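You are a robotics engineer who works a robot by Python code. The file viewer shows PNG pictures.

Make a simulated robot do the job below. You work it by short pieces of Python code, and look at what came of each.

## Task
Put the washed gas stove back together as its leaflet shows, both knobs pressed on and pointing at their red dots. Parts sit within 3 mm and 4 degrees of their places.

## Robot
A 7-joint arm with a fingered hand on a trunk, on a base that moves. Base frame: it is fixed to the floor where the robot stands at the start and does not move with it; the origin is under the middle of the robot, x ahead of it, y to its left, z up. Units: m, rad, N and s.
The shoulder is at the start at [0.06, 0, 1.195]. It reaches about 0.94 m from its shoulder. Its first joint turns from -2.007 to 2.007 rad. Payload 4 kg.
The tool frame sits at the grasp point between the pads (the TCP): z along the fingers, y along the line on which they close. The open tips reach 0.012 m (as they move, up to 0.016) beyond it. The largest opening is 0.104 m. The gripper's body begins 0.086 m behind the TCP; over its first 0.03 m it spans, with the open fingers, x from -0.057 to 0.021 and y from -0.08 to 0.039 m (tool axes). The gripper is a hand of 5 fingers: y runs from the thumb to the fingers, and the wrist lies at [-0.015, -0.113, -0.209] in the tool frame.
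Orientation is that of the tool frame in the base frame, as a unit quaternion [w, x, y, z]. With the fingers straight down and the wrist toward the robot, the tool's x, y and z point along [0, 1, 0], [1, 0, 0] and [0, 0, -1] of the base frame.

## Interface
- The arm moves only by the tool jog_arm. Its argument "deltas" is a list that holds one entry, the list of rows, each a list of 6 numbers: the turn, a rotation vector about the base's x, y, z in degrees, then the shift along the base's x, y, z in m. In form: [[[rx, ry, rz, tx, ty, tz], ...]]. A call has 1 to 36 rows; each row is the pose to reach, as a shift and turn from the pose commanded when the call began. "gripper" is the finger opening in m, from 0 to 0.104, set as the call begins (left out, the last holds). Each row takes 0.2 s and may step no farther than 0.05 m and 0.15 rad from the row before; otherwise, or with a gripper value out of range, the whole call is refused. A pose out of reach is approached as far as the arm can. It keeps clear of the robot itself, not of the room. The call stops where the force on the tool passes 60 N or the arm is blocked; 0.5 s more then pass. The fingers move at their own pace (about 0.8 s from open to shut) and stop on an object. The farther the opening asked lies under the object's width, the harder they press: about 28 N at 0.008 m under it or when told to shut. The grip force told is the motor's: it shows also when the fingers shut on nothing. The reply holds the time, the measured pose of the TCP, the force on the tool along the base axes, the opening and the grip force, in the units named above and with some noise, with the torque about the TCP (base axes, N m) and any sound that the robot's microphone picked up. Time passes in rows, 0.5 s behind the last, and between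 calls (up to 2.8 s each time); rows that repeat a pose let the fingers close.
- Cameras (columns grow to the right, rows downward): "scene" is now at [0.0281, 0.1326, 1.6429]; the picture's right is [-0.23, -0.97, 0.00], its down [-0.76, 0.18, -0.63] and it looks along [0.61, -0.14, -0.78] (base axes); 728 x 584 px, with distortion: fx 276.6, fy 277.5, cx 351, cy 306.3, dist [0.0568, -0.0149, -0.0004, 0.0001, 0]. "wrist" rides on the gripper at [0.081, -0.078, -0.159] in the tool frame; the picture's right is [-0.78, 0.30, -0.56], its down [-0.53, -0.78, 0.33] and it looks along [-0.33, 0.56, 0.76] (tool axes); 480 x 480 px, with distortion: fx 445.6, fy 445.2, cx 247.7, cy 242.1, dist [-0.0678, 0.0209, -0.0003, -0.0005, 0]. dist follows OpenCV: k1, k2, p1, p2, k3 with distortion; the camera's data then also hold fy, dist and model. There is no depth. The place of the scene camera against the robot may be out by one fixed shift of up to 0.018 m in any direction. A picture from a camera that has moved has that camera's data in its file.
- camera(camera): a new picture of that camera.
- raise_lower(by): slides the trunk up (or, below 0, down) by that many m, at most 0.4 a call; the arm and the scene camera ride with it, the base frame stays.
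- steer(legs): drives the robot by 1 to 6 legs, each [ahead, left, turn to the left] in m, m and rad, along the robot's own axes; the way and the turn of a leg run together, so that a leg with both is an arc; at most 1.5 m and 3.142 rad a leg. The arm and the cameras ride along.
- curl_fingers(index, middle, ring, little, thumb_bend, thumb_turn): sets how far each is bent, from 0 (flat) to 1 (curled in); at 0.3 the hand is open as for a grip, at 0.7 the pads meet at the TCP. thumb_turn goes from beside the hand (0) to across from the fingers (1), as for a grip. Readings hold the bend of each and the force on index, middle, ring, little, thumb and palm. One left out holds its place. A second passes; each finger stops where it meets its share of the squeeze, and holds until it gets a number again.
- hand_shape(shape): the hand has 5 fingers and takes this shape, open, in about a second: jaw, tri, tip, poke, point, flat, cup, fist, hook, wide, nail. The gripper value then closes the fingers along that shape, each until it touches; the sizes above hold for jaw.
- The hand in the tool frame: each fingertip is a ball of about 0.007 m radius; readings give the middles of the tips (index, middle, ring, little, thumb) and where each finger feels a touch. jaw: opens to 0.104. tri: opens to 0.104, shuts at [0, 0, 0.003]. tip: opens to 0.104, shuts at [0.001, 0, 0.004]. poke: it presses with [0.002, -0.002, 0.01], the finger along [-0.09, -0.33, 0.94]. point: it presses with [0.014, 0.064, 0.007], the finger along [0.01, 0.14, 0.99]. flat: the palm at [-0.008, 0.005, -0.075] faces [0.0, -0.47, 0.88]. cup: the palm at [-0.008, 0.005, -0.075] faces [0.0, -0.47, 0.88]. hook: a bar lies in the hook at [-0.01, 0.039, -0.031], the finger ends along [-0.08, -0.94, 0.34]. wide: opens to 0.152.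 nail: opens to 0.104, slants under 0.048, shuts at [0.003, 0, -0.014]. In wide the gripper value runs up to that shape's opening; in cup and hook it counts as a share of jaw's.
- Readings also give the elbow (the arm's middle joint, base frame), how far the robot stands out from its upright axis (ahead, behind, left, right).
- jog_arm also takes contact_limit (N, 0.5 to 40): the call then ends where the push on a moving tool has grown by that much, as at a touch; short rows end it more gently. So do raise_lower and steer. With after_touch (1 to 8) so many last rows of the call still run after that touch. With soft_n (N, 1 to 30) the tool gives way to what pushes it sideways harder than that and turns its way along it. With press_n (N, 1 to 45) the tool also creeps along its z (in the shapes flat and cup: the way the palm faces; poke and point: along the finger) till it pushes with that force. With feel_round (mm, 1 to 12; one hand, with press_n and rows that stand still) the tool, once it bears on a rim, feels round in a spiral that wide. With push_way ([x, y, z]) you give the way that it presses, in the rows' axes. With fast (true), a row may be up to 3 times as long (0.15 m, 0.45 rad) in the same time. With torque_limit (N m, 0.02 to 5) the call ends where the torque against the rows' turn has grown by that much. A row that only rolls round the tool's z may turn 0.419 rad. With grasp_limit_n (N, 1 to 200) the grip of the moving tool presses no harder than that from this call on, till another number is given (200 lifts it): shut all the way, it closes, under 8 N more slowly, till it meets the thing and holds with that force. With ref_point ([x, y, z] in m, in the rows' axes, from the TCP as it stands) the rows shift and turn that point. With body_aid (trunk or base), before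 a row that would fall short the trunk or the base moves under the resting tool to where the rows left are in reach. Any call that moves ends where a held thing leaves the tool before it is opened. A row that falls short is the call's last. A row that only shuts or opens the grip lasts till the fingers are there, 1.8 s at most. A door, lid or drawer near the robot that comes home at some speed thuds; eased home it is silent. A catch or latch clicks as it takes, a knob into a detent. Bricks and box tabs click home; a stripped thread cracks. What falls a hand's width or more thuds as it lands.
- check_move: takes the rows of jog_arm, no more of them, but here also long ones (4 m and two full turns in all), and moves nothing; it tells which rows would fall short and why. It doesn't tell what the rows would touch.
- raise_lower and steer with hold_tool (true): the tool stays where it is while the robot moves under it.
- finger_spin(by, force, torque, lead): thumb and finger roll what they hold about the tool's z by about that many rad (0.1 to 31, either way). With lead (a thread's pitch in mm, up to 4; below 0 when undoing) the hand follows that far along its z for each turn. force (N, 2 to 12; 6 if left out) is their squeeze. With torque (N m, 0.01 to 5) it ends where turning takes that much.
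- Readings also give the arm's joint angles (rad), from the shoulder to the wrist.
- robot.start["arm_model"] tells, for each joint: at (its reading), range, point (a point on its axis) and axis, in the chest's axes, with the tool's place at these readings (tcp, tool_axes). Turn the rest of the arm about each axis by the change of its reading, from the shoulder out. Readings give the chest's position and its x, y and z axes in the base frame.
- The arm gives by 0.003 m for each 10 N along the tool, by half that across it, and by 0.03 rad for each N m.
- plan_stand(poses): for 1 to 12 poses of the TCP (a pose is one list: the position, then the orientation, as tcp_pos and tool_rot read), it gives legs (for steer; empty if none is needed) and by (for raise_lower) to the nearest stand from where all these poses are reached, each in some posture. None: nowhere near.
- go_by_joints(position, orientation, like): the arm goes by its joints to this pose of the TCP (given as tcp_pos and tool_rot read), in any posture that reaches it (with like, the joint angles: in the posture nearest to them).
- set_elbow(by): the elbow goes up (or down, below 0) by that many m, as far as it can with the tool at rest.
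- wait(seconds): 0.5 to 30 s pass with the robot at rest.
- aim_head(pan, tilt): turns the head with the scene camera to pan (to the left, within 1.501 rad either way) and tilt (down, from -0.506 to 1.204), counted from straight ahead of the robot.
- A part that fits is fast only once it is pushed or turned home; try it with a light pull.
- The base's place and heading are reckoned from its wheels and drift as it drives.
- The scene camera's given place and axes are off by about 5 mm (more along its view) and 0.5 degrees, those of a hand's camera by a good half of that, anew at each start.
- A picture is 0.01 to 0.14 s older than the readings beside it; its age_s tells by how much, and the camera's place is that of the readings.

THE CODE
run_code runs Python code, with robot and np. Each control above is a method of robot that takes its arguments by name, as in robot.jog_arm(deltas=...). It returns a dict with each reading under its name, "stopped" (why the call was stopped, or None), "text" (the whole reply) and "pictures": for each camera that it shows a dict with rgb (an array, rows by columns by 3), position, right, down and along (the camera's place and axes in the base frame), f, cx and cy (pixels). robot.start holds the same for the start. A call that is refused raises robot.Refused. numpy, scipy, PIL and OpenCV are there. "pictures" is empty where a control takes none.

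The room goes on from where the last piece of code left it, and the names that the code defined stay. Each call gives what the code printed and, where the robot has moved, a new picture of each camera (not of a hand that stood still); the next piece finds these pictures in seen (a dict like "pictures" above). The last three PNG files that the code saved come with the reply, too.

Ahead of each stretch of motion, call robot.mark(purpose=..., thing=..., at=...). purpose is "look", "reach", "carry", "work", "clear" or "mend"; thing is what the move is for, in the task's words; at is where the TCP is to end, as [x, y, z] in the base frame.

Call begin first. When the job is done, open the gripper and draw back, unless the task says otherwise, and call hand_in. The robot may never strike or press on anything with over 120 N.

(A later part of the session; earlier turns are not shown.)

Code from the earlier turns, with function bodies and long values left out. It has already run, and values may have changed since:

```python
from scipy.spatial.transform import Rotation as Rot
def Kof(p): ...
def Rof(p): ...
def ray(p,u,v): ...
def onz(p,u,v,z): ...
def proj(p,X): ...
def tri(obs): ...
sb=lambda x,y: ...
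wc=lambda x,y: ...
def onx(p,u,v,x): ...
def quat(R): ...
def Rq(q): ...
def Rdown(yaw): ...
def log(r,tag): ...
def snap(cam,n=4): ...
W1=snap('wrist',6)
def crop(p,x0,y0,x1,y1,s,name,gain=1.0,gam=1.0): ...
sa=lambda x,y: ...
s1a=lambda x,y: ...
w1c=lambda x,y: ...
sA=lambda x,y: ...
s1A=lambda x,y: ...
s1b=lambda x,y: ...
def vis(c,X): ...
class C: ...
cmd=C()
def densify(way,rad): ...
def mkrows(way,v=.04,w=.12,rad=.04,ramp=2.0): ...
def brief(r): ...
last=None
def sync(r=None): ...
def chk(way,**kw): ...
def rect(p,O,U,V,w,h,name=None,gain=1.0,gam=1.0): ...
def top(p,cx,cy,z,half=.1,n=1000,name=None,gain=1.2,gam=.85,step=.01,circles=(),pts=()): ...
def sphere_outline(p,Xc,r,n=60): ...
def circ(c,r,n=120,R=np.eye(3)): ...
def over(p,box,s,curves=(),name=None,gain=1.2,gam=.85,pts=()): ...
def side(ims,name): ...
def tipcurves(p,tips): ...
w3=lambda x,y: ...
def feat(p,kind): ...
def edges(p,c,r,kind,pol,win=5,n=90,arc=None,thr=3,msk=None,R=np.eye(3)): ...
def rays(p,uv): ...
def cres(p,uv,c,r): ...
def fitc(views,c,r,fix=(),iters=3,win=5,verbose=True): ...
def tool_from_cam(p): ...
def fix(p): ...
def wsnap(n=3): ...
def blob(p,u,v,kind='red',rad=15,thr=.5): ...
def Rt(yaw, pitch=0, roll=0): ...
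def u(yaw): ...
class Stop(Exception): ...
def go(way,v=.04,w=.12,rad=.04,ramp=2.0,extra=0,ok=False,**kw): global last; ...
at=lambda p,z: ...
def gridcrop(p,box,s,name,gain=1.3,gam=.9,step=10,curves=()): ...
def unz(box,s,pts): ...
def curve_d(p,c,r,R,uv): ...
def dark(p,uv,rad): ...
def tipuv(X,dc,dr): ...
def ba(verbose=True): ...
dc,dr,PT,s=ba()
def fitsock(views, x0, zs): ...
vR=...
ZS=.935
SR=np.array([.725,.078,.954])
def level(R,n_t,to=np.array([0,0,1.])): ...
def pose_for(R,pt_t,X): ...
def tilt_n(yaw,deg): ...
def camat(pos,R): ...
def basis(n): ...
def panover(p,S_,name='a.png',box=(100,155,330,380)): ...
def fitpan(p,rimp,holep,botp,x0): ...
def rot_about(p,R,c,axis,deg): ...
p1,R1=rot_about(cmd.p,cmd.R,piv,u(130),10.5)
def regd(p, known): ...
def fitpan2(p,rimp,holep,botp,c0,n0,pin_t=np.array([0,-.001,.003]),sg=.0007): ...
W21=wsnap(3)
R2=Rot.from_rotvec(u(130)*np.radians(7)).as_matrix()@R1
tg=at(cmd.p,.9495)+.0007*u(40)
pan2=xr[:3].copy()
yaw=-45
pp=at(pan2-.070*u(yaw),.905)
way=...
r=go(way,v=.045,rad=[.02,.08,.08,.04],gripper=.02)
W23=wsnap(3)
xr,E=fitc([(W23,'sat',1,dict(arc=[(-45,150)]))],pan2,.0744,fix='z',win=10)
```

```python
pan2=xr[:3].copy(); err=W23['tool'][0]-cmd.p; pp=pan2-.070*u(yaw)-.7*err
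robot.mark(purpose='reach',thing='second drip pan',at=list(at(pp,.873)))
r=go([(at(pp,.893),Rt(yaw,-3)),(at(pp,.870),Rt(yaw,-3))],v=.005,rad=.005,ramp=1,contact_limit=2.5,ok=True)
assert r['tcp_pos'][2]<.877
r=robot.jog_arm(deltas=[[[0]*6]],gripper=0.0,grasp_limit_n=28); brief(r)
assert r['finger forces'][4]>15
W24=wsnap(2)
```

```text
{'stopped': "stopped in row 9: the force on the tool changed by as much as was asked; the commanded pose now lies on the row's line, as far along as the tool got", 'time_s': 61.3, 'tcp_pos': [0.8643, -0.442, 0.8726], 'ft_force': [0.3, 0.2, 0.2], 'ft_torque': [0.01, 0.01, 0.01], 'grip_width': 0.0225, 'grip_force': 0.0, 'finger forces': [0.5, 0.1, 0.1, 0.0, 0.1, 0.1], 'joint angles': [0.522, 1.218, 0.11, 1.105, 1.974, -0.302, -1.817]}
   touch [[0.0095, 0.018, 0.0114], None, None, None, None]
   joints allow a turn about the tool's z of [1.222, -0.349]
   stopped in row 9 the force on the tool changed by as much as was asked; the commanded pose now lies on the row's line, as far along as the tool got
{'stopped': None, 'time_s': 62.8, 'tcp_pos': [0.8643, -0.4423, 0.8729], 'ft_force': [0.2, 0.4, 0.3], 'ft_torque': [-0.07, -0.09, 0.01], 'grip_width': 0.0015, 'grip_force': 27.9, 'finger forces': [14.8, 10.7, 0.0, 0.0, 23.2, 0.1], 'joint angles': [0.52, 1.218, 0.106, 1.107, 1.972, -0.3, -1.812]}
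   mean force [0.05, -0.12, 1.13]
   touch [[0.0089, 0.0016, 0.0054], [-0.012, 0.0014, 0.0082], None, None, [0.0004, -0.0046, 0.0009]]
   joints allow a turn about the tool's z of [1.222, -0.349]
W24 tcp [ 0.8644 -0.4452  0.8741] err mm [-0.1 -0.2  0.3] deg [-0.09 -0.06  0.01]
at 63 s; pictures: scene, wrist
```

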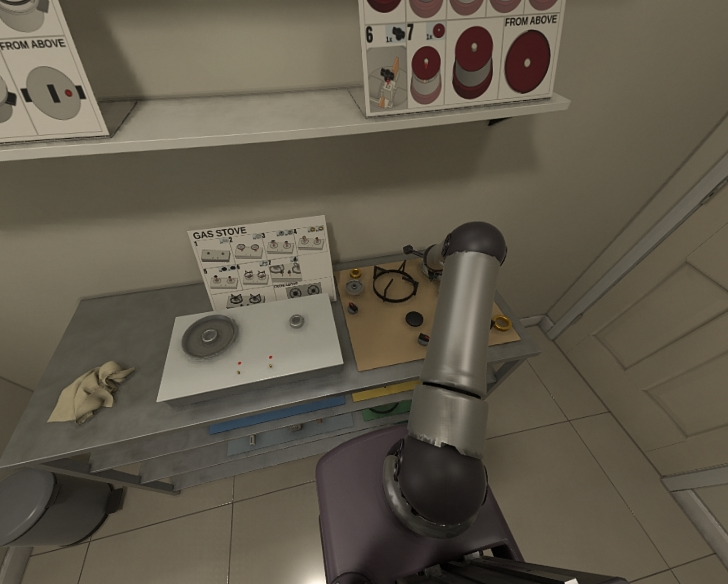

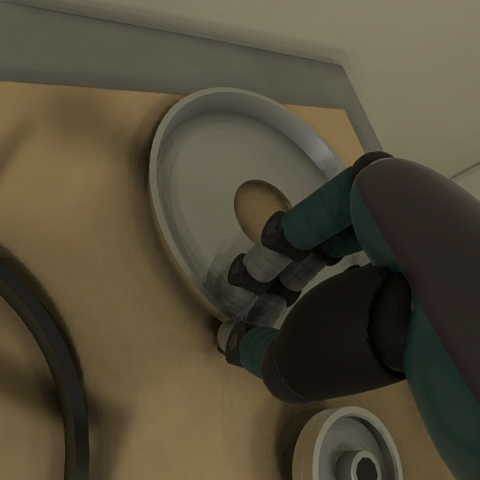

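```python
Y2=25; Rh=Rt(Y2,-29)
pan_b=np.array([-.003,.0500,.0562]); pan_n=np.array([0,.602,-.798])
hov=pose_for(Rh,pan_b,SR+[0,0,.048]); print(hov)
way=[(at(cmd.p,.90),Rt(yaw,-6)),(at(cmd.p,.99)+[-.01,.005,0],Rt(yaw,-20)),([.73,-.22,1.05],Rt(-10,-29)),([.665,0,1.05],Rt(20,-29)),(hov,Rh)]
chk(way,v=.035,w=.1,rad=[.015,.05,.08,.03],ramp=3)
robot.mark(purpose='carry',thing='second drip pan',at=list(hov))
r=go(way,v=.035,w=.1,rad=[.015,.05,.08,.03],ramp=3,extra=1)
W25=wsnap(4); t,R=W25['tool']; box=(100,155,340,390)
gridcrop(W25,box,5,'a.png',1.25,1.0)
```

```text
[0.6594 0.0507 1.0269]
22 every row is in reach
fingertips at the last pose, as now bent (base frame): [[0.661, 0.063, 1.025], [0.669, 0.048, 1.026], [0.639, 0.016, 1.073], [0.64, 0.004, 1.078], [0.654, 0.051, 1.02]]
{'stopped': None, 'time_s': 68.2, 'tcp_pos': [0.6582, 0.0536, 1.0268], 'ft_force': [-0.8, 0.0, -1.2], 'ft_torque': [-0.03, 0.04, 0.04], 'grip_width': 0.0003, 'grip_force': 28.4, 'finger forces': [14.2, 13.0, 0.1, 0.1, 27.0, 0.0], 'joint angles': [0.347, 0.625, 0.623, 2.4, -0.106, -0.883, -0.351]}
   touch [[0.0093, 0.0034, 0.0031], [-0.0086, 0.0019, 0.0028], None, None, [-0.0002, -0.0007, 0.0029]]
   joints allow a turn about the tool's z of [6.109, -5.76]
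W25 tcp [0.6587 0.0523 1.0276] err mm [-0.7  1.6  0.7] deg [ 0.19 -0.03  0.31]
at 68 s; pictures: scene, wrist, a.png
```

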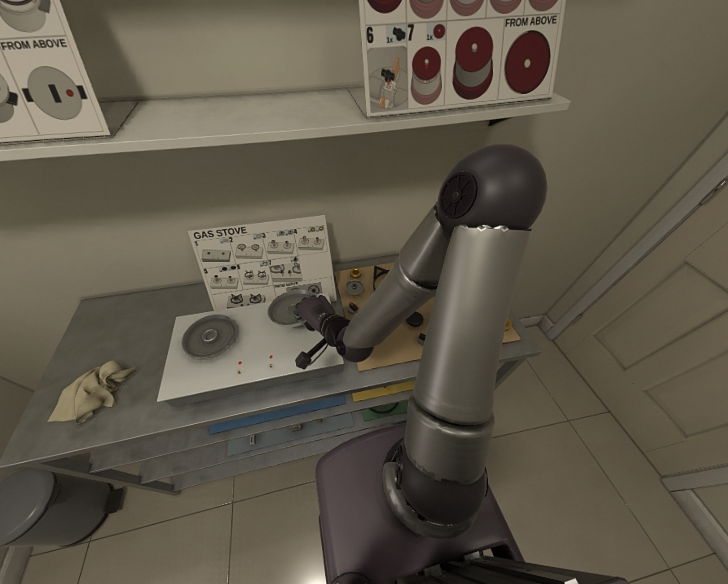

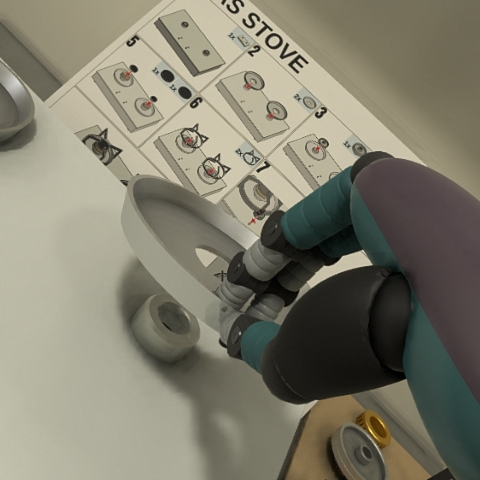

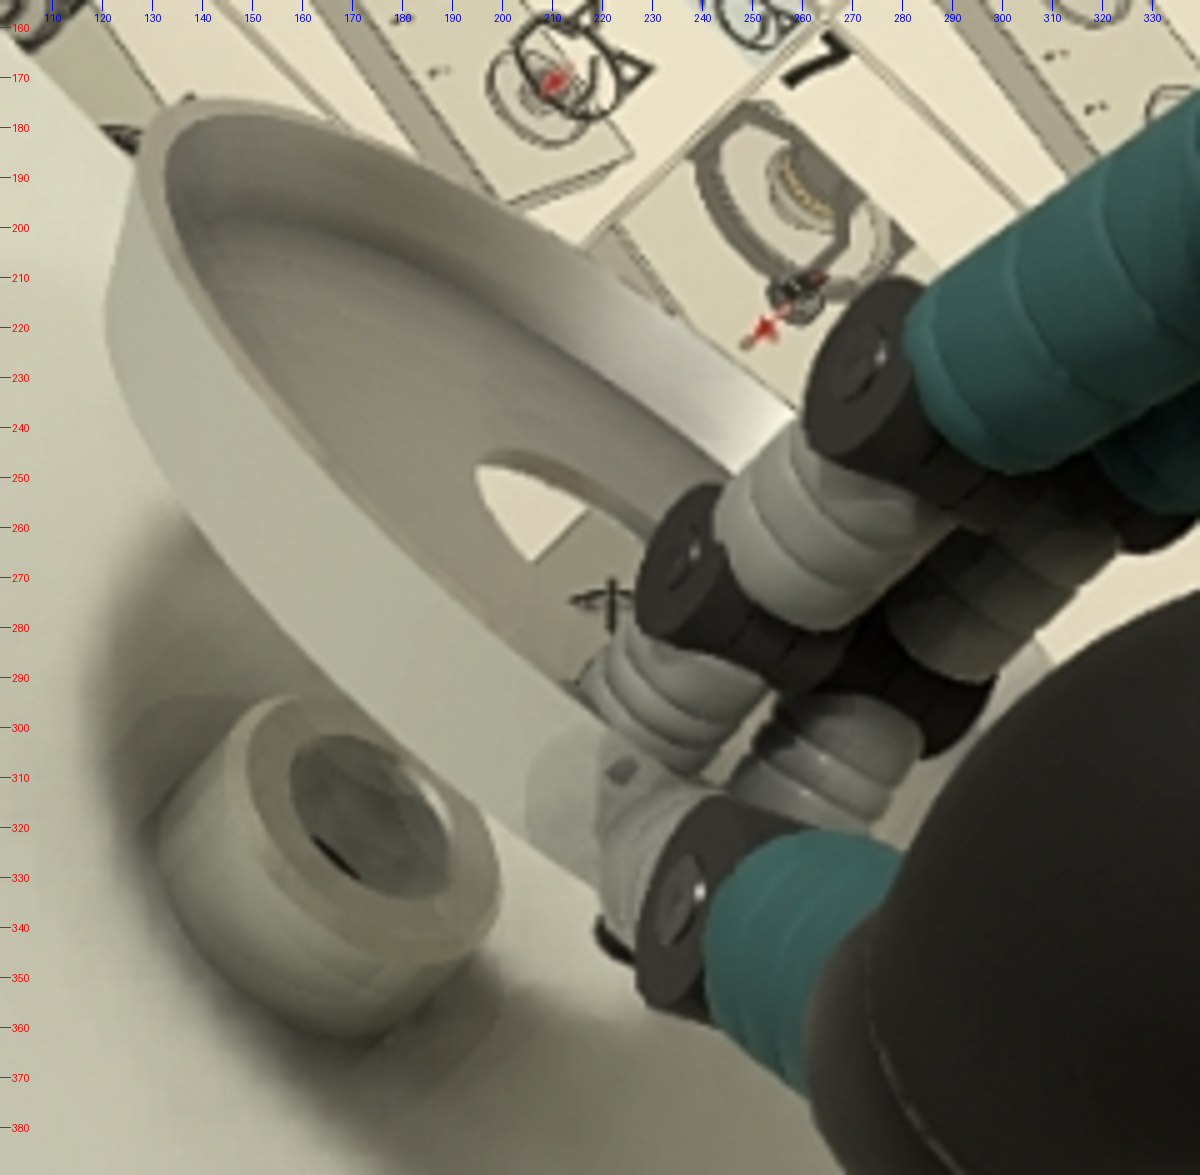

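```python
print(last['fingertips'])
rimp=unz(box,5,[(215,97),(170,104),(142,135),(135,180),(155,260),(205,350),(280,447),(380,552),(480,640),(590,718),(290,108),(370,137),(470,184),(580,249),(680,320),(790,406),(1038,637),(1055,660)])
holep=unz(box,5,[(505,448),(480,453),(472,472),(487,510),(528,561),(560,462),(610,493),(650,523)])
botp=unz(box,5,[(104,325),(125,410),(180,500),(250,590),(340,685),(420,760),(510,833),(595,892)])
x,Rp=fitpan2(W25,rimp,holep,botp,t+R@(pan_b+.0155*pan_n),R@pan_n,pin_t=np.array([0,.0008,.003])); n=Rp[:,2]
print('pitch',np.degrees(np.arcsin(n@u(Y2))),'roll',np.degrees(np.arcsin(n@u(Y2+90))))
pan_b=R.T@(x[:3]-n*.0155-t); pan_n=R.T@n; print(pan_b,pan_n)
vR2=(W25,unz(box,5,[(158,850),(172,905),(215,965),(280,1015),(345,1036),(400,1020)]),unz(box,5,[(295,695),(258,709),(245,752),(262,820),(420,966),(475,948),(500,900),(490,840)]),unz(box,5,[(335,735),(300,748),(290,782),(310,830),(360,878),(410,898),(445,885),(450,840),(420,788),(380,750)]))
print(fitsock([vR2],[.725,.078,.0207,.954,.012],ZS)); 
for zs in (.934,.935,.936): print(zs,fitsock([vR,vR2],[.725,.078,.0207,.954,.012],zs))
over(W25,box,5,[proj(W25,circ(x[:3],.0744,200,Rp)),proj(W25,circ(x[:3]-n*x[5],x[6],100,Rp)),proj(W25,circ(x[:3]-n*x[7],x[8],200,Rp))],'a.png')
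```

```text
[[0.0077, 0.0063, 0.0039], [-0.0093, 0.0057, 0.0023], [-0.0245, -0.0054, -0.0647], [-0.0375, -0.006, -0.0703], [0.0001, -0.0064, 0.0002]]
[ 0.7273  0.0781  1.0151 -0.0834  0.1516  0.0119  0.0221  0.0152  0.0684] [-0.4 -0.5  0.6  0.7 -0.1 -0.6 -0.7 -0.6 -0.2  1.5 -0.4 -0.  -0.   0.1  0.6  0.8 -0.8 -0.5  0.1 -0.2 -0.3  0.2  0.7 -0.2  0.5  0.8  0.1 -0.4  0.3
  0.4  0.5  0.  -0.3 -0.5  0.6 -0.1 -0.3 -0.2 -0.1]
pitch 9.889819860831274 roll 0.6561716247265739
[-0.0062  0.0479  0.0585] [ 0.0132  0.6293 -0.777 ]
(array([0.7244, 0.0785, 0.0207, 0.9533, 0.0125]), np.float64(0.9983899608139075))
0.934 (array([0.7251, 0.0785, 0.0207, 0.9527, 0.0126]), np.float64(0.8349386193745195))
0.935 (array([0.7246, 0.0785, 0.0208, 0.953 , 0.0125]), np.float64(0.8129617318345103))
0.936 (array([0.7241, 0.0786, 0.0209, 0.9534, 0.0125]), np.float64(0.865991955329518))
at 68 s; pictures: a.png
```

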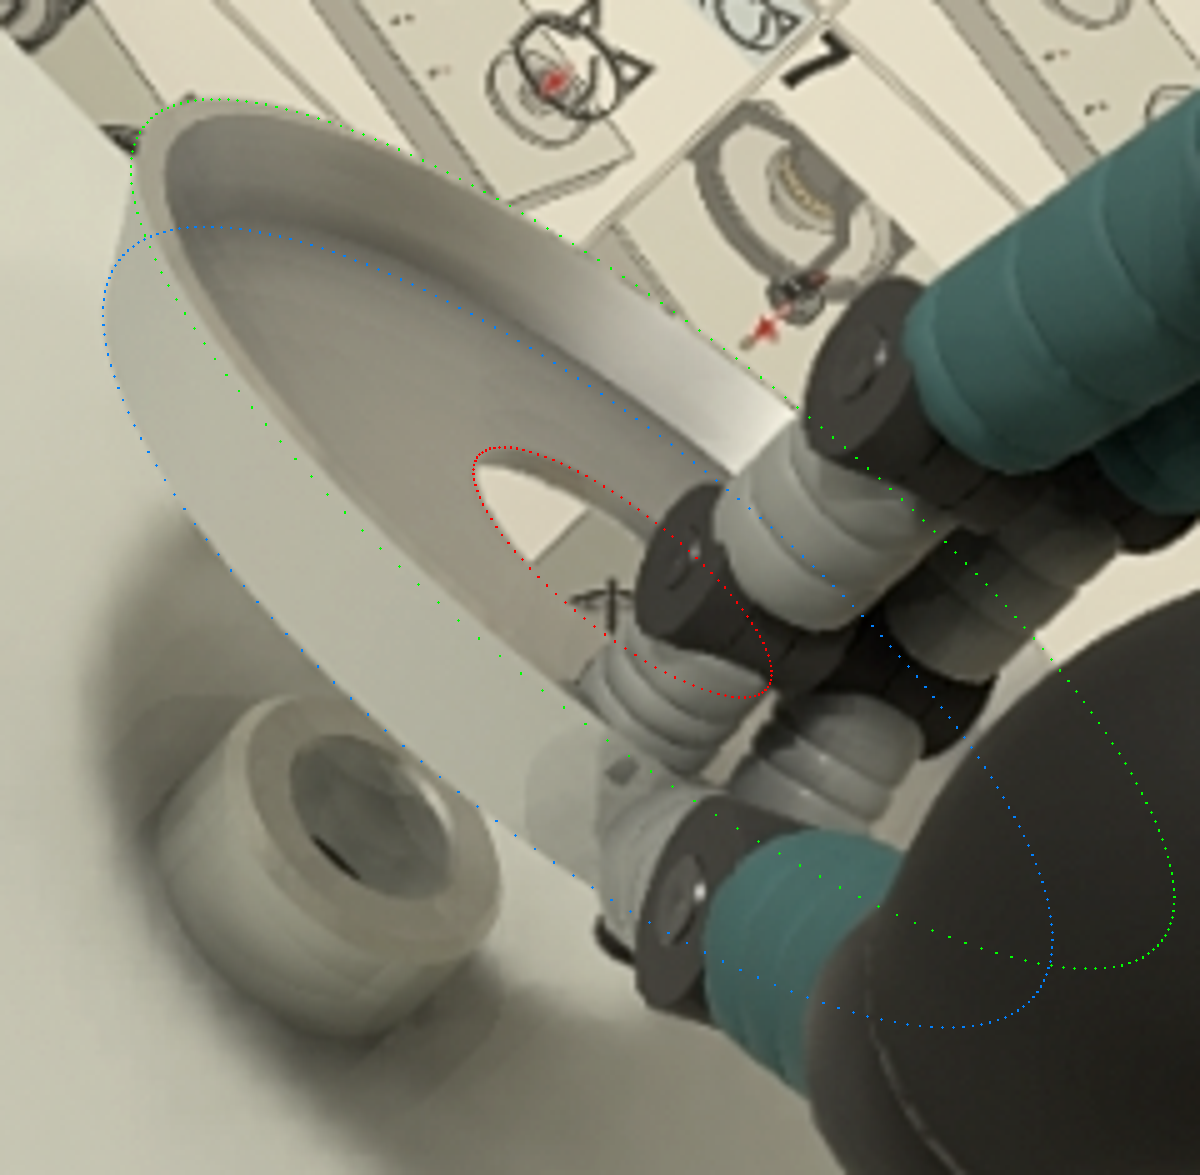

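```python
SR=np.array([.7246,.0785,.953])
err=t-cmd.p; Rerr=R@cmd.R.T
Ra=level(R,pan_n,tilt_n(Y2,7)); Rl=Rerr.T@Ra
def panpose(du,dz): return pose_for(Ra,pan_b,SR+du*u(Y2)+[0,0,dz])-err
robot.mark(purpose='carry',thing='second drip pan',at=list(panpose(-.001,-.016)))
r=go([(panpose(.002,.007),Rl)],v=.012,w=.03)
W26=wsnap(3); t,R=W26['tool']; hb=t+R@pan_b; print('hole rel',(hb-SR)@u(Y2),(hb-SR)@u(Y2+90),hb[2]-SR[2])
panover(W26,SR)
```

```text
{'stopped': None, 'time_s': 70.8, 'tcp_pos': [0.6611, 0.0554, 0.9836], 'ft_force': [0.0, -0.3, -0.6], 'ft_torque': [-0.03, 0.05, -0.02], 'grip_width': 0.001, 'grip_force': 27.5, 'finger forces': [11.0, 13.2, 0.0, 0.0, 24.8, 0.0], 'joint angles': [0.312, 0.853, 0.553, 2.37, -0.185, -1.087, -0.421]}
   touch [[0.0064, 0.0007, 0.0021], [-0.009, 0.0019, 0.0017], None, None, [-0.0023, -0.002, 0.0031]]
   joints allow a turn about the tool's z of [5.061, -5.76]
W26 tcp [0.6602 0.0547 0.984 ] err mm [0.4 2.2 0.4] deg [-0.19  0.3   0.3 ]
hole rel 0.0030937674371344192 5.072293867710845e-06 0.0061725831853532975
at 71 s; pictures: scene, wrist, a.png
```

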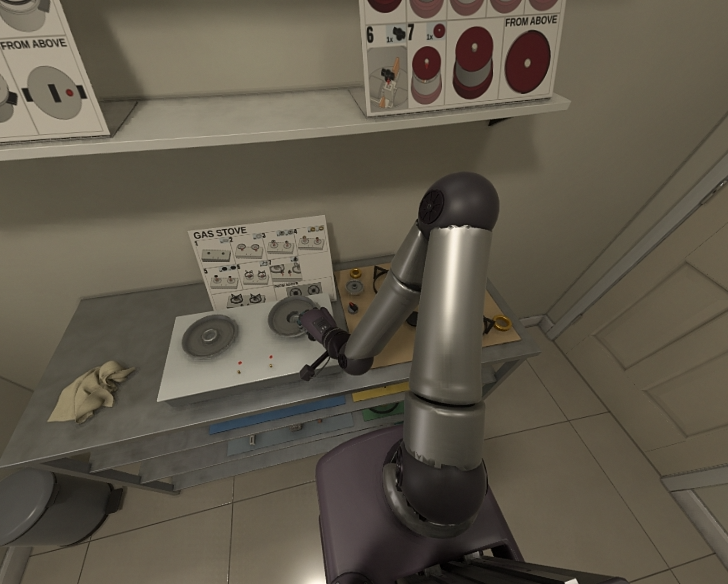

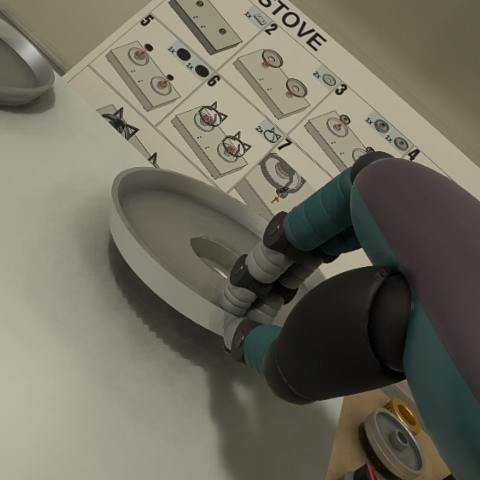

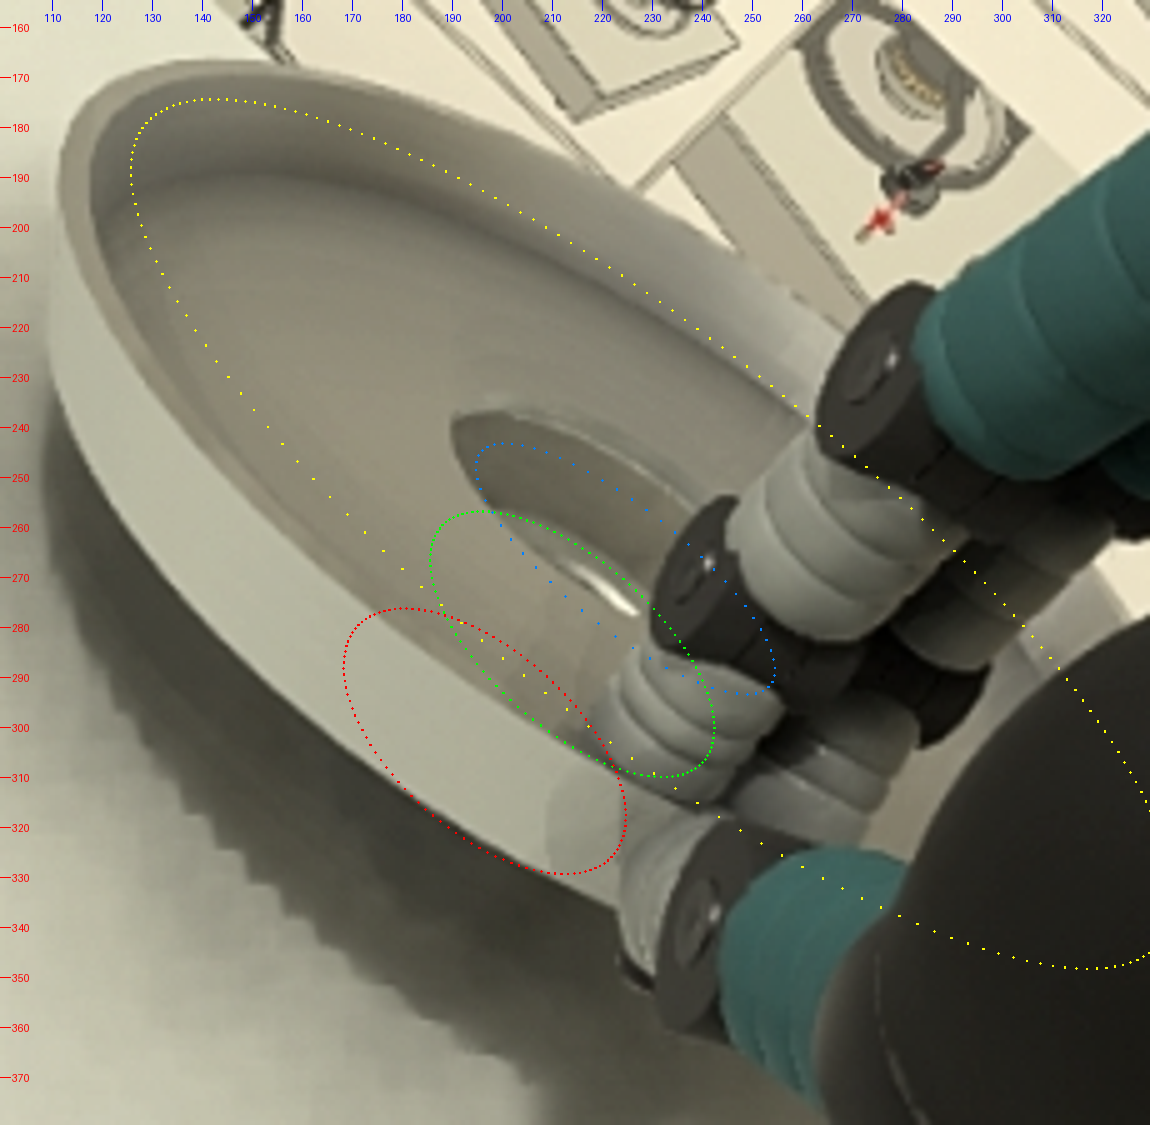

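```python
W27=wsnap(3); t,R=W27['tool']; print(last['fingertips'], np.abs(W27['rgb'].astype(float)-W26['rgb']).mean())
box=(100,155,330,380)
rimp=unz(box,5,[(205,59),(140,66),(85,103),(60,160),(62,230),(100,325),(170,430),(260,535),(370,635),(480,715),(580,770),(300,68),(400,95),(520,138),(630,193),(740,258),(840,328),(1092,563),(1127,615)])
holep=unz(box,5,[(490,402),(458,410),(450,435),(465,475),(500,520),(550,410),(610,438),(670,472),(710,505)])
botp=unz(box,5,[(48,350),(62,430),(115,525),(200,625),(300,718),(410,797),(520,862),(612,905)])
x,Rp=fitpan2(W27,rimp,holep,botp,t+R@(pan_b+.0155*pan_n),R@pan_n,pin_t=np.array([-.002,0,.0025])); n=Rp[:,2]
print('pitch',np.degrees(np.arcsin(n@u(Y2))),'roll',np.degrees(np.arcsin(n@u(Y2+90))))
pan_b=R.T@(x[:3]-n*.0155-t); pan_n=R.T@n; print(pan_b,pan_n)
hb=t+R@pan_b; print('hole rel',(hb-SR)@u(Y2),(hb-SR)@u(Y2+90),hb[2]-SR[2])
print('tube',onz(W27,*dark(W27,dark(W27,proj(W27,PT['tube'])[0],7),6),PT['tube'][2]),PT['tube'])
panover(W27,SR)
```

```text
W27 tcp [0.6602 0.0547 0.984 ] err mm [0.4 2.2 0.4] deg [-0.19  0.3   0.3 ]
[[0.0066, 0.0046, 0.0038], [-0.0075, 0.0056, 0.0025], [-0.0245, -0.0054, -0.0647], [-0.0375, -0.006, -0.0703], [-0.0033, -0.0069, 0.0017]] 1.9270992476851851
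[ 0.7261  0.0869  0.9795 -0.116  -0.0111  0.0122  0.0216  0.0153  0.0687] [-0.7 -1.4 -0.4  0.6  0.6  0.7  0.4 -0.5 -1.1 -1.2 -0.  -0.2  0.4  0.1  0.3  0.3  0.3 -0.8 -0.5  0.6 -0.4  0.1  1.   1.3  0.6  1.2  0.4  0.2  0.4
 -1.1 -1.  -0.4 -0.2  0.4  0.7  1.1  0.9 -1.6 -0.2  0.1 -0.3]
pitch 2.2273145133881527 roll 6.290320073662368
[-0.0009  0.0515  0.0549] [ 0.1196  0.5524 -0.8249]
hole rel 0.004276737511082686 0.005255852028399528 0.011125558603443886
tube [ 0.8782 -0.1417  0.8904] [ 0.8781 -0.1396  0.8904]
at 71 s; pictures: a.png
```

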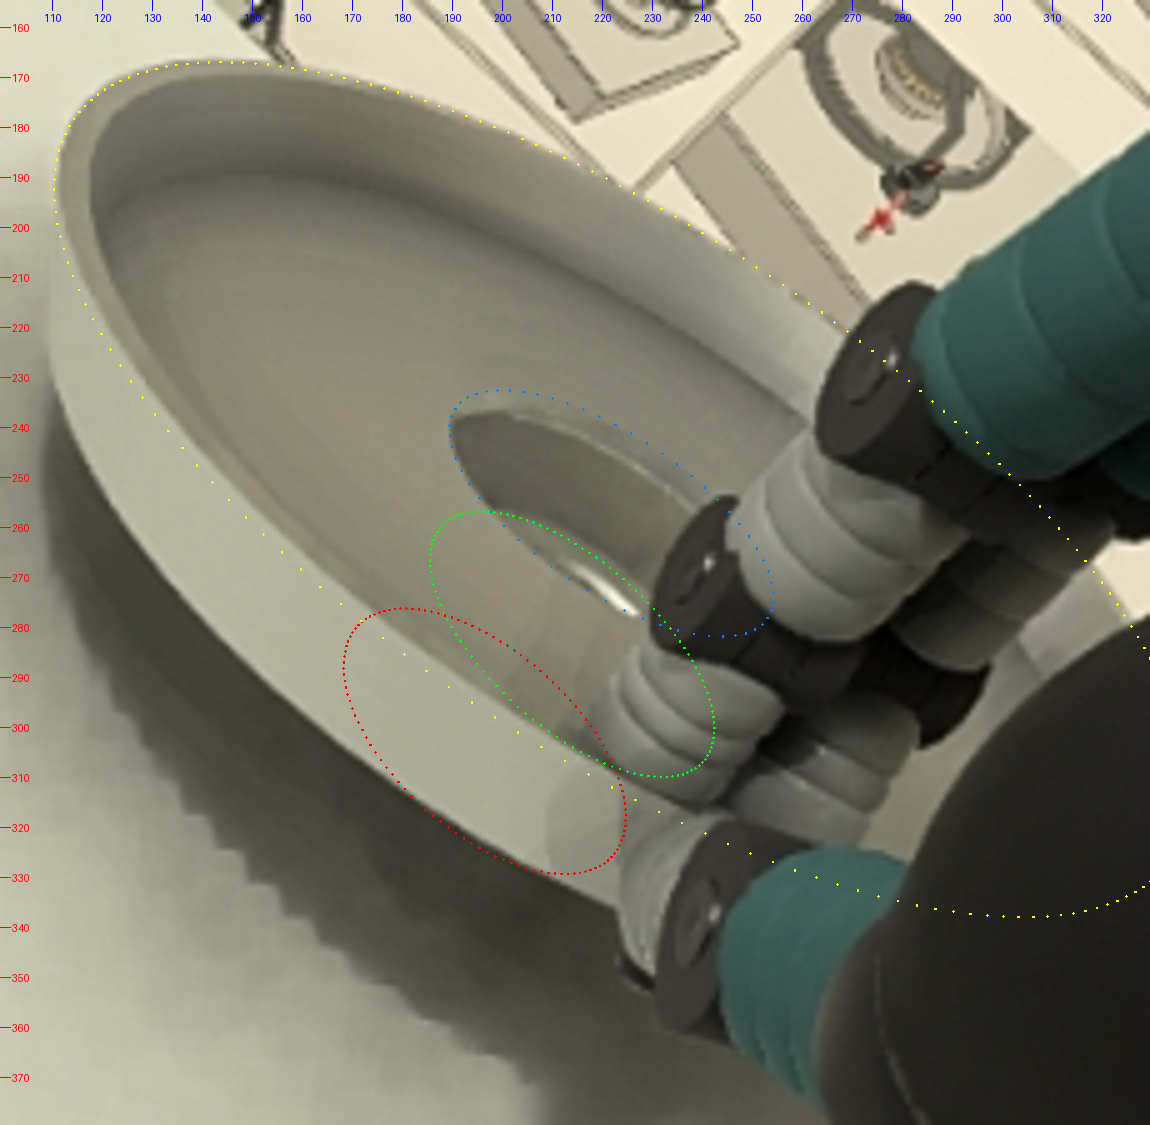

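```python
err=t-cmd.p; Rerr=R@cmd.R.T
Ra=level(R,pan_n,tilt_n(Y2,8)); Rl=Rerr.T@Ra
robot.mark(purpose='carry',thing='second drip pan',at=list(panpose(-.001,-.007)))
r=go([(panpose(.0025,.005),Rl),(panpose(.0025,0),Rl),(panpose(-.001,-.001),Rl),(panpose(-.001,-.007),Rl)],v=.002,w=.035,rad=.001,ramp=1,contact_limit=4,ok=True)
W28=wsnap(3); t,R=W28['tool']; hb=t+R@pan_b; print('hole rel',(hb-SR)@u(Y2),(hb-SR)@u(Y2+90),hb[2]-SR[2])
panover(W28,SR,box=(100,125,330,370))
```

```text
{'stopped': None, 'time_s': 74.0, 'tcp_pos': [0.6605, 0.0483, 0.9724], 'ft_force': [0.6, 0.0, -0.5], 'ft_torque': [-0.03, 0.04, 0.0], 'grip_width': 0.0003, 'grip_force': 27.8, 'finger forces': [16.0, 10.1, 0.0, 0.0, 25.7, 0.0], 'joint angles': [0.386, 0.84, 0.576, 2.337, -0.22, -0.915, -0.305]}
   touch [[0.0108, 0.0012, 0.0031], [-0.009, -0.002, 0.0023], None, None, [0.0031, -0.0037, 0.0028]]
   joints allow a turn about the tool's z of [6.109, -5.585]
W28 tcp [0.6603 0.0465 0.973 ] err mm [0.4 1.3 0.4] deg [0.19 0.23 0.18]
hole rel -0.0013693138971555131 -0.0008042873044309753 -0.006743791084826256
at 74 s; pictures: scene, wrist, a.png
```

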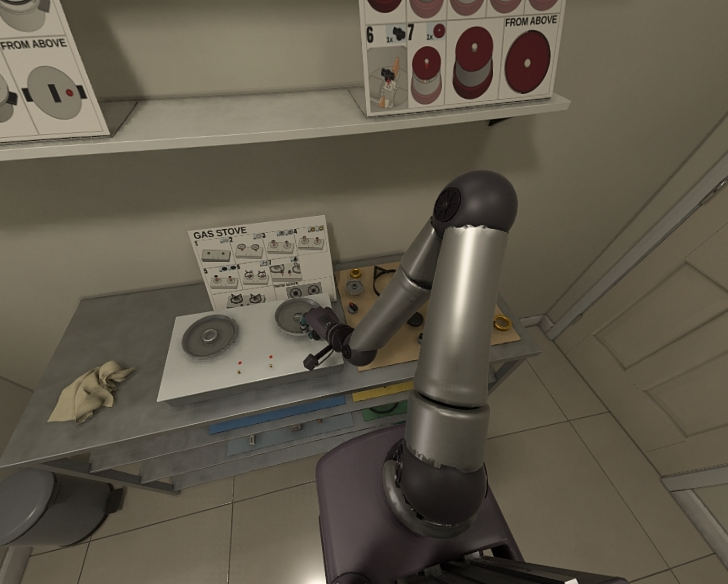

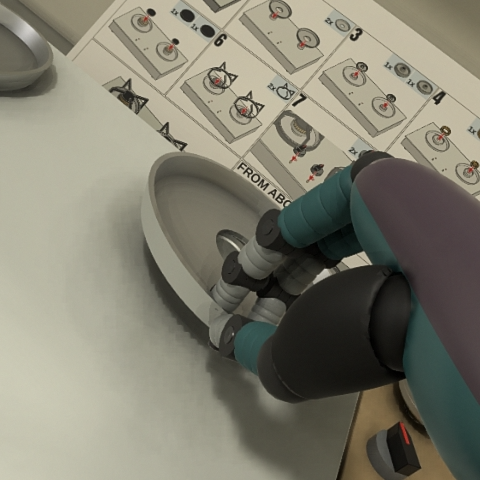

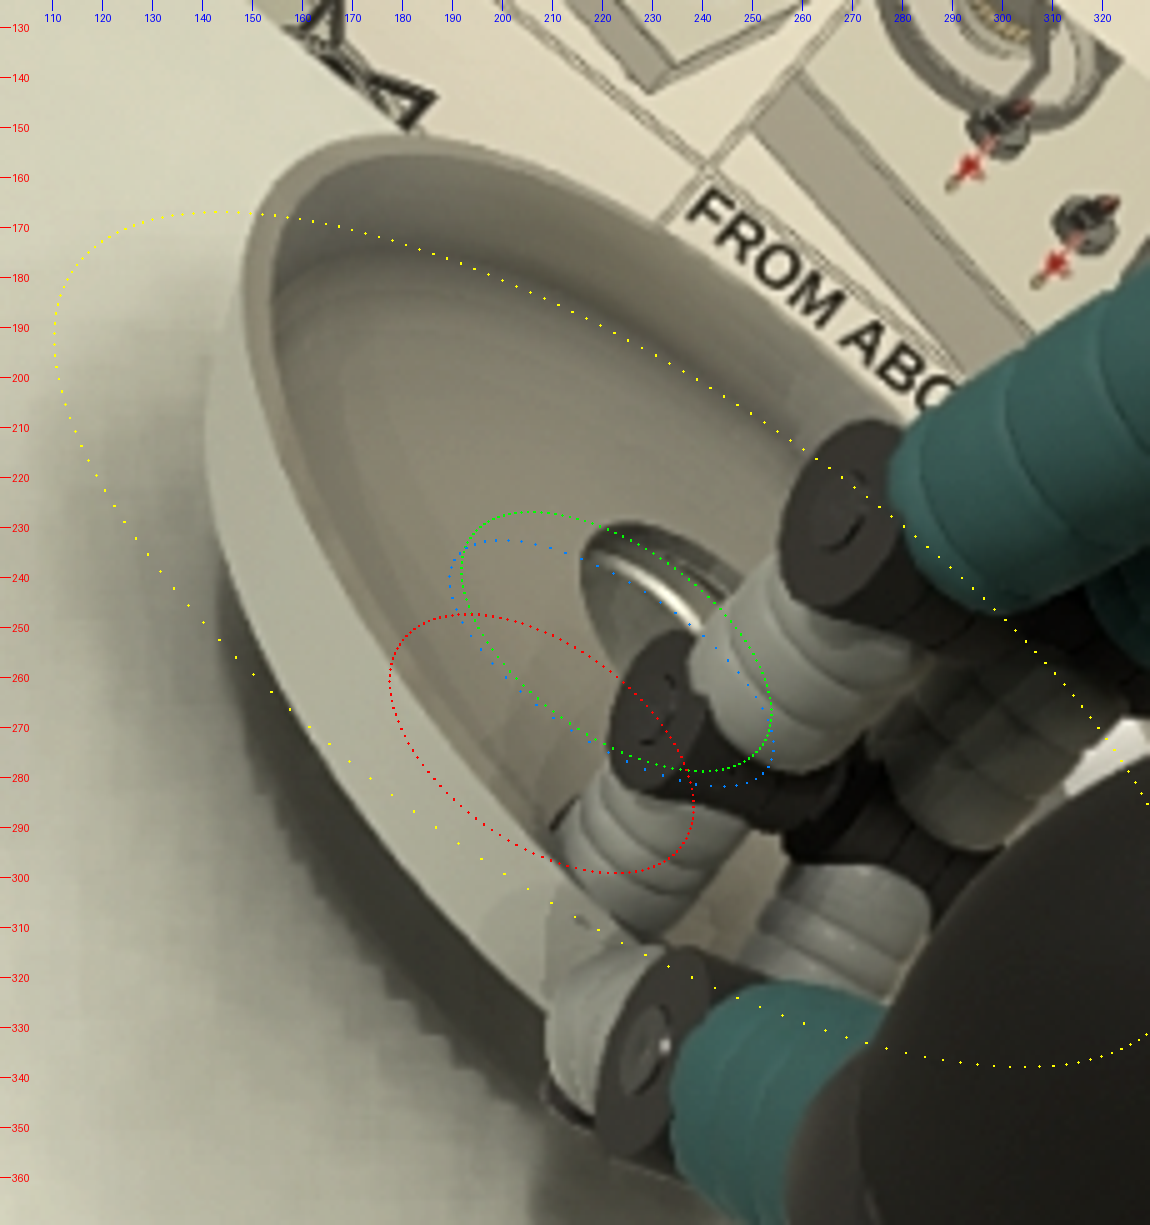

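```python
print(last['fingertips'])
box=(100,125,330,370)
rimp=unz(box,5,[(395,132),(330,142),(275,180),(246,245),(242,320),(262,420),(305,540),(370,660),(450,770),(540,870),(480,143),(570,175),(670,230),(770,298),(860,372),(905,415)])
holep=unz(box,5,[(630,520),(595,530),(579,565),(586,610),(610,660),(680,533),(720,560),(745,583)])
botp=unz(box,5,[(204,450),(218,555),(260,660),(330,775),(410,878),(480,950),(540,1005)])
x,Rp=fitpan2(W28,rimp,holep,botp,SR+[.005,-.01,.016],np.array([0,0,1.]),pin_t=np.array([.001,-.002,.0025])); n=Rp[:,2]
print('pitch',np.degrees(np.arcsin(n@u(Y2))),'roll',np.degrees(np.arcsin(n@u(Y2+90))))
pan_b=R.T@(x[:3]-n*.0155-t); pan_n=R.T@n; print(pan_b,pan_n)
hb=t+R@pan_b; print('hole rel',(hb-SR)@u(Y2),(hb-SR)@u(Y2+90),hb[2]-SR[2])
panover(W28,SR,box=box); crop(snap('scene',6),265,292,335,347,14,'b.png',1.3)
```

```text
[[0.0098, 0.0053, 0.0024], [-0.0085, 0.0023, 0.0013], [-0.0245, -0.0054, -0.0647], [-0.0375, -0.006, -0.0703], [0.0025, -0.0075, 0.0027]]
[0.7294 0.0655 0.9682 0.1447 0.064  0.0116 0.0219 0.0151 0.0687] [-0.1 -0.3 -0.2  0.3  0.6  0.8 -0.1 -0.6 -0.5 -0.2 -0.1 -0.1  0.3  0.1 -0.2 -0.2 -0.   0.1  0.2  0.3  0.5 -0.1  0.5  1.1  0.1 -1.  -0.9 -0.2  0.2
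  0.8  1.1  0.3 -0.6 -0.4  0.1 -0. ]
pitch -0.17752423618951885 roll -9.065569752959668
[-0.0105  0.0554  0.048 ] [-0.0341  0.4376 -0.8985]
hole rel -0.001105489533402847 -0.011311593320648392 -6.895860261246778e-05
at 74 s; pictures: a.png, b.png
```

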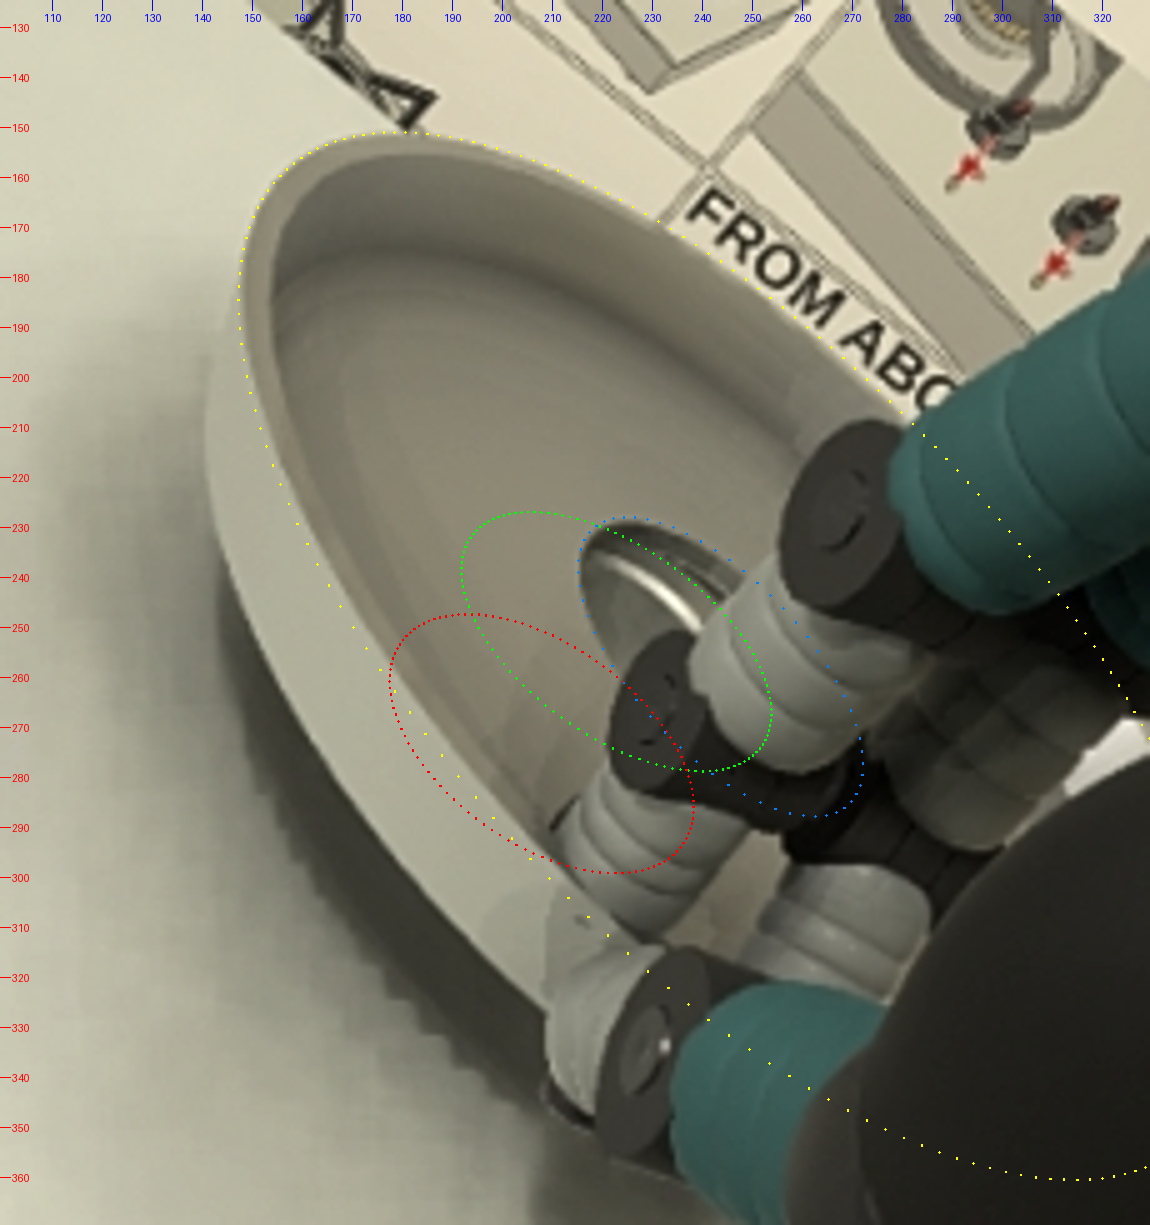

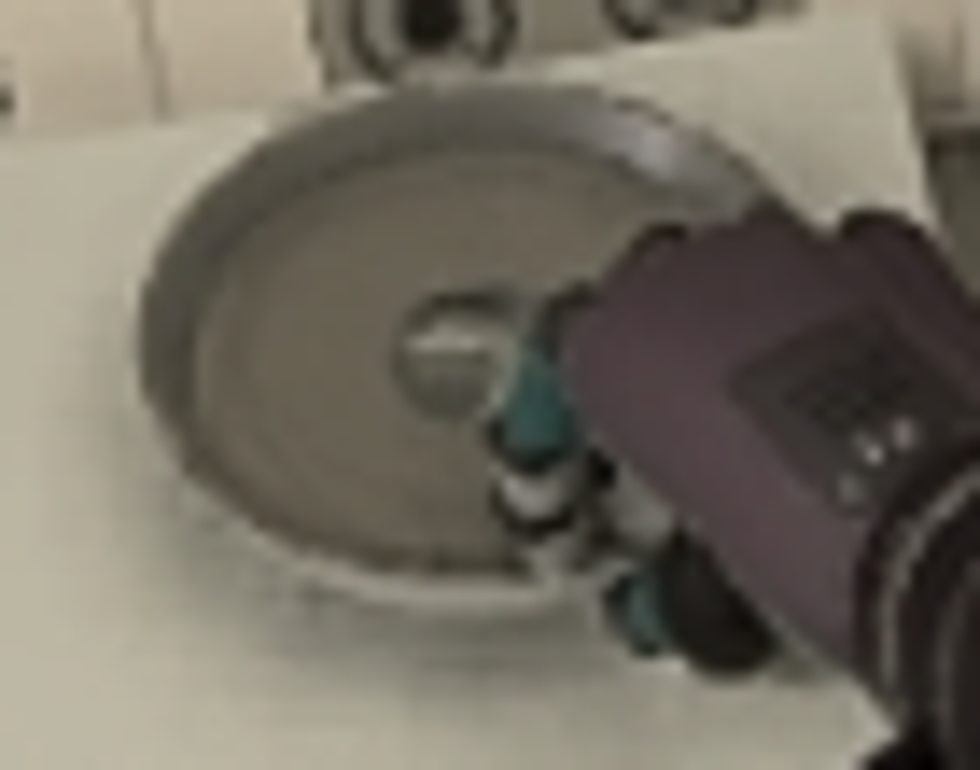

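```python
tg=cmd.p+.0127*u(Y2+90)+.0011*u(Y2)
robot.mark(purpose='mend',thing='second drip pan',at=list(tg))
r=go([(tg,cmd.R)],v=.003,ramp=1,extra=1); print(r['fingertips'])
W29=wsnap(3)
gridcrop(W29,box,4,'a.png',1.25,1.0,curves=[proj(W29,circ(SR,.021))])
```

```text
{'stopped': None, 'time_s': 75.5, 'tcp_pos': [0.6546, 0.0617, 0.9723], 'ft_force': [2.2, -1.0, -1.2], 'ft_torque': [-0.06, 0.04, -0.07], 'grip_width': 0.0004, 'grip_force': 28.4, 'finger forces': [18.2, 9.8, 0.1, 0.0, 25.7, 0.0], 'joint angles': [0.342, 0.841, 0.585, 2.344, -0.164, -0.939, -0.325]}
   touch [[0.0113, 0.0016, 0.0027], [-0.0106, -0.0021, 0.0012], None, None, [0.0028, -0.004, 0.0033]]
   joints allow a turn about the tool's z of [6.109, -5.585]
[[0.0098, 0.0053, 0.0024], [-0.0097, 0.0031, 0.0005], [-0.0245, -0.0054, -0.0647], [-0.0375, -0.006, -0.0703], [0.0028, -0.0086, 0.0015]]
W29 tcp [0.6562 0.06   0.9727] err mm [0.6 2.8 0.1] deg [0.21 0.23 0.02]
at 76 s; pictures: scene, wrist, a.png
```

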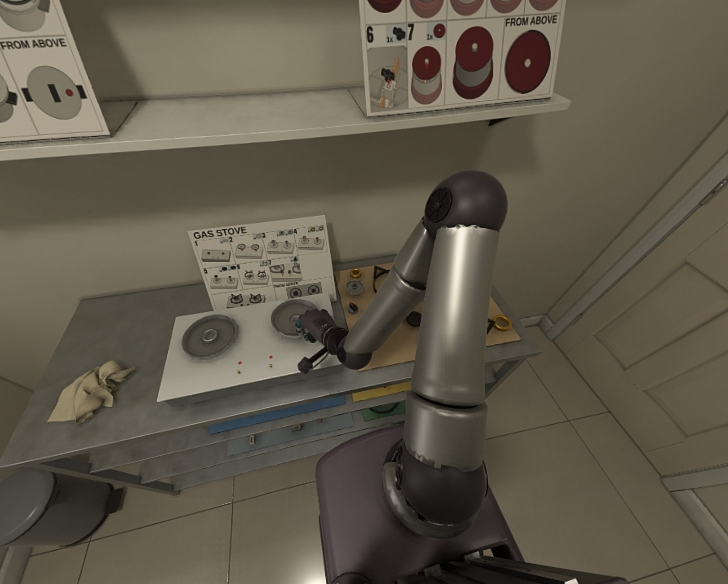

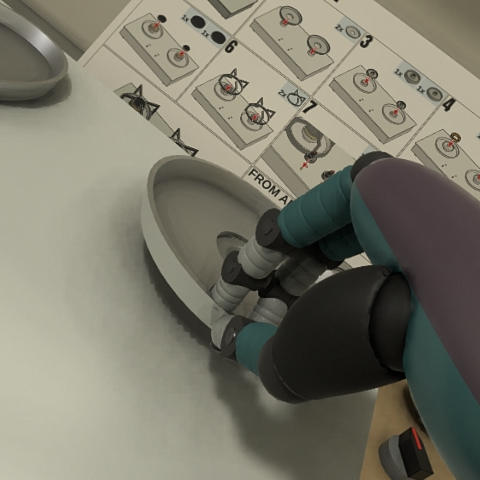

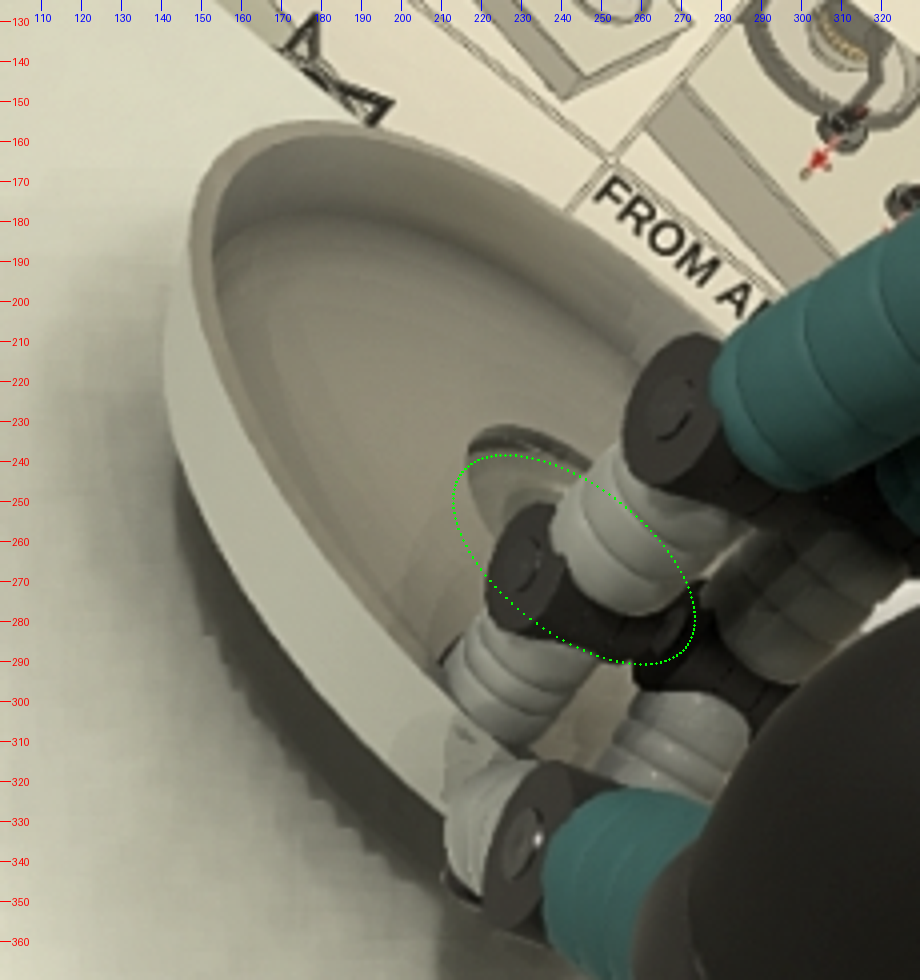

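```python
t,R=W29['tool']; err=t-cmd.p; Rerr=R@cmd.R.T
Ra=level(R,pan_n,tilt_n(Y2,3)); Rl=Rerr.T@Ra
h0=t+R@pan_b+np.array([.0005,-.0003,0])
p1=pose_for(Ra,pan_b,at(h0,SR[2]-.004))-err; p2=pose_for(Ra,pan_b,at(h0,ZS+.001))-err; print(cmd.p,p1,p2)
robot.mark(purpose='carry',thing='second drip pan',at=list(p2))
r=go([(p1,Rl),(p2,Rl)],v=.003,w=.035,rad=.002,ramp=1,contact_limit=4,ok=True); print(r['fingertips'])
W30=wsnap(3)
gridcrop(W30,(100,95,350,370),4,'a.png',1.25,1.0,curves=[proj(W30,circ(SR,.021))])
```

```text
[0.6556 0.0571 0.9726] [0.6559 0.0598 0.9711] [0.6559 0.0598 0.9581]
{'stopped': None, 'time_s': 78.1, 'tcp_pos': [0.6558, 0.0632, 0.9572], 'ft_force': [0.8, -1.6, 0.8], 'ft_torque': [0.04, 0.0, -0.07], 'grip_width': 0.0004, 'grip_force': 27.6, 'finger forces': [16.1, 10.0, 0.1, 0.0, 25.3, 0.1], 'joint angles': [0.188, 0.824, 0.522, 2.328, 0.014, -0.951, -0.476]}
   touch [[0.0098, 0.0009, 0.0027], [-0.0109, -0.0011, 0.0007], None, None, [0.0001, -0.0026, 0.0028]]
   joints allow a turn about the tool's z of [5.934, -0.873]
[[0.0073, 0.0051, 0.0032], [-0.0111, 0.0041, 0.0023], [-0.0245, -0.0054, -0.0647], [-0.0375, -0.006, -0.0703], [0.0002, -0.0075, 0.0026]]
W30 tcp [0.6552 0.0619 0.9571] err mm [-0.7  2.1 -1. ] deg [0.16 0.19 0.26]
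at 78 s; pictures: scene, wrist, a.png
```

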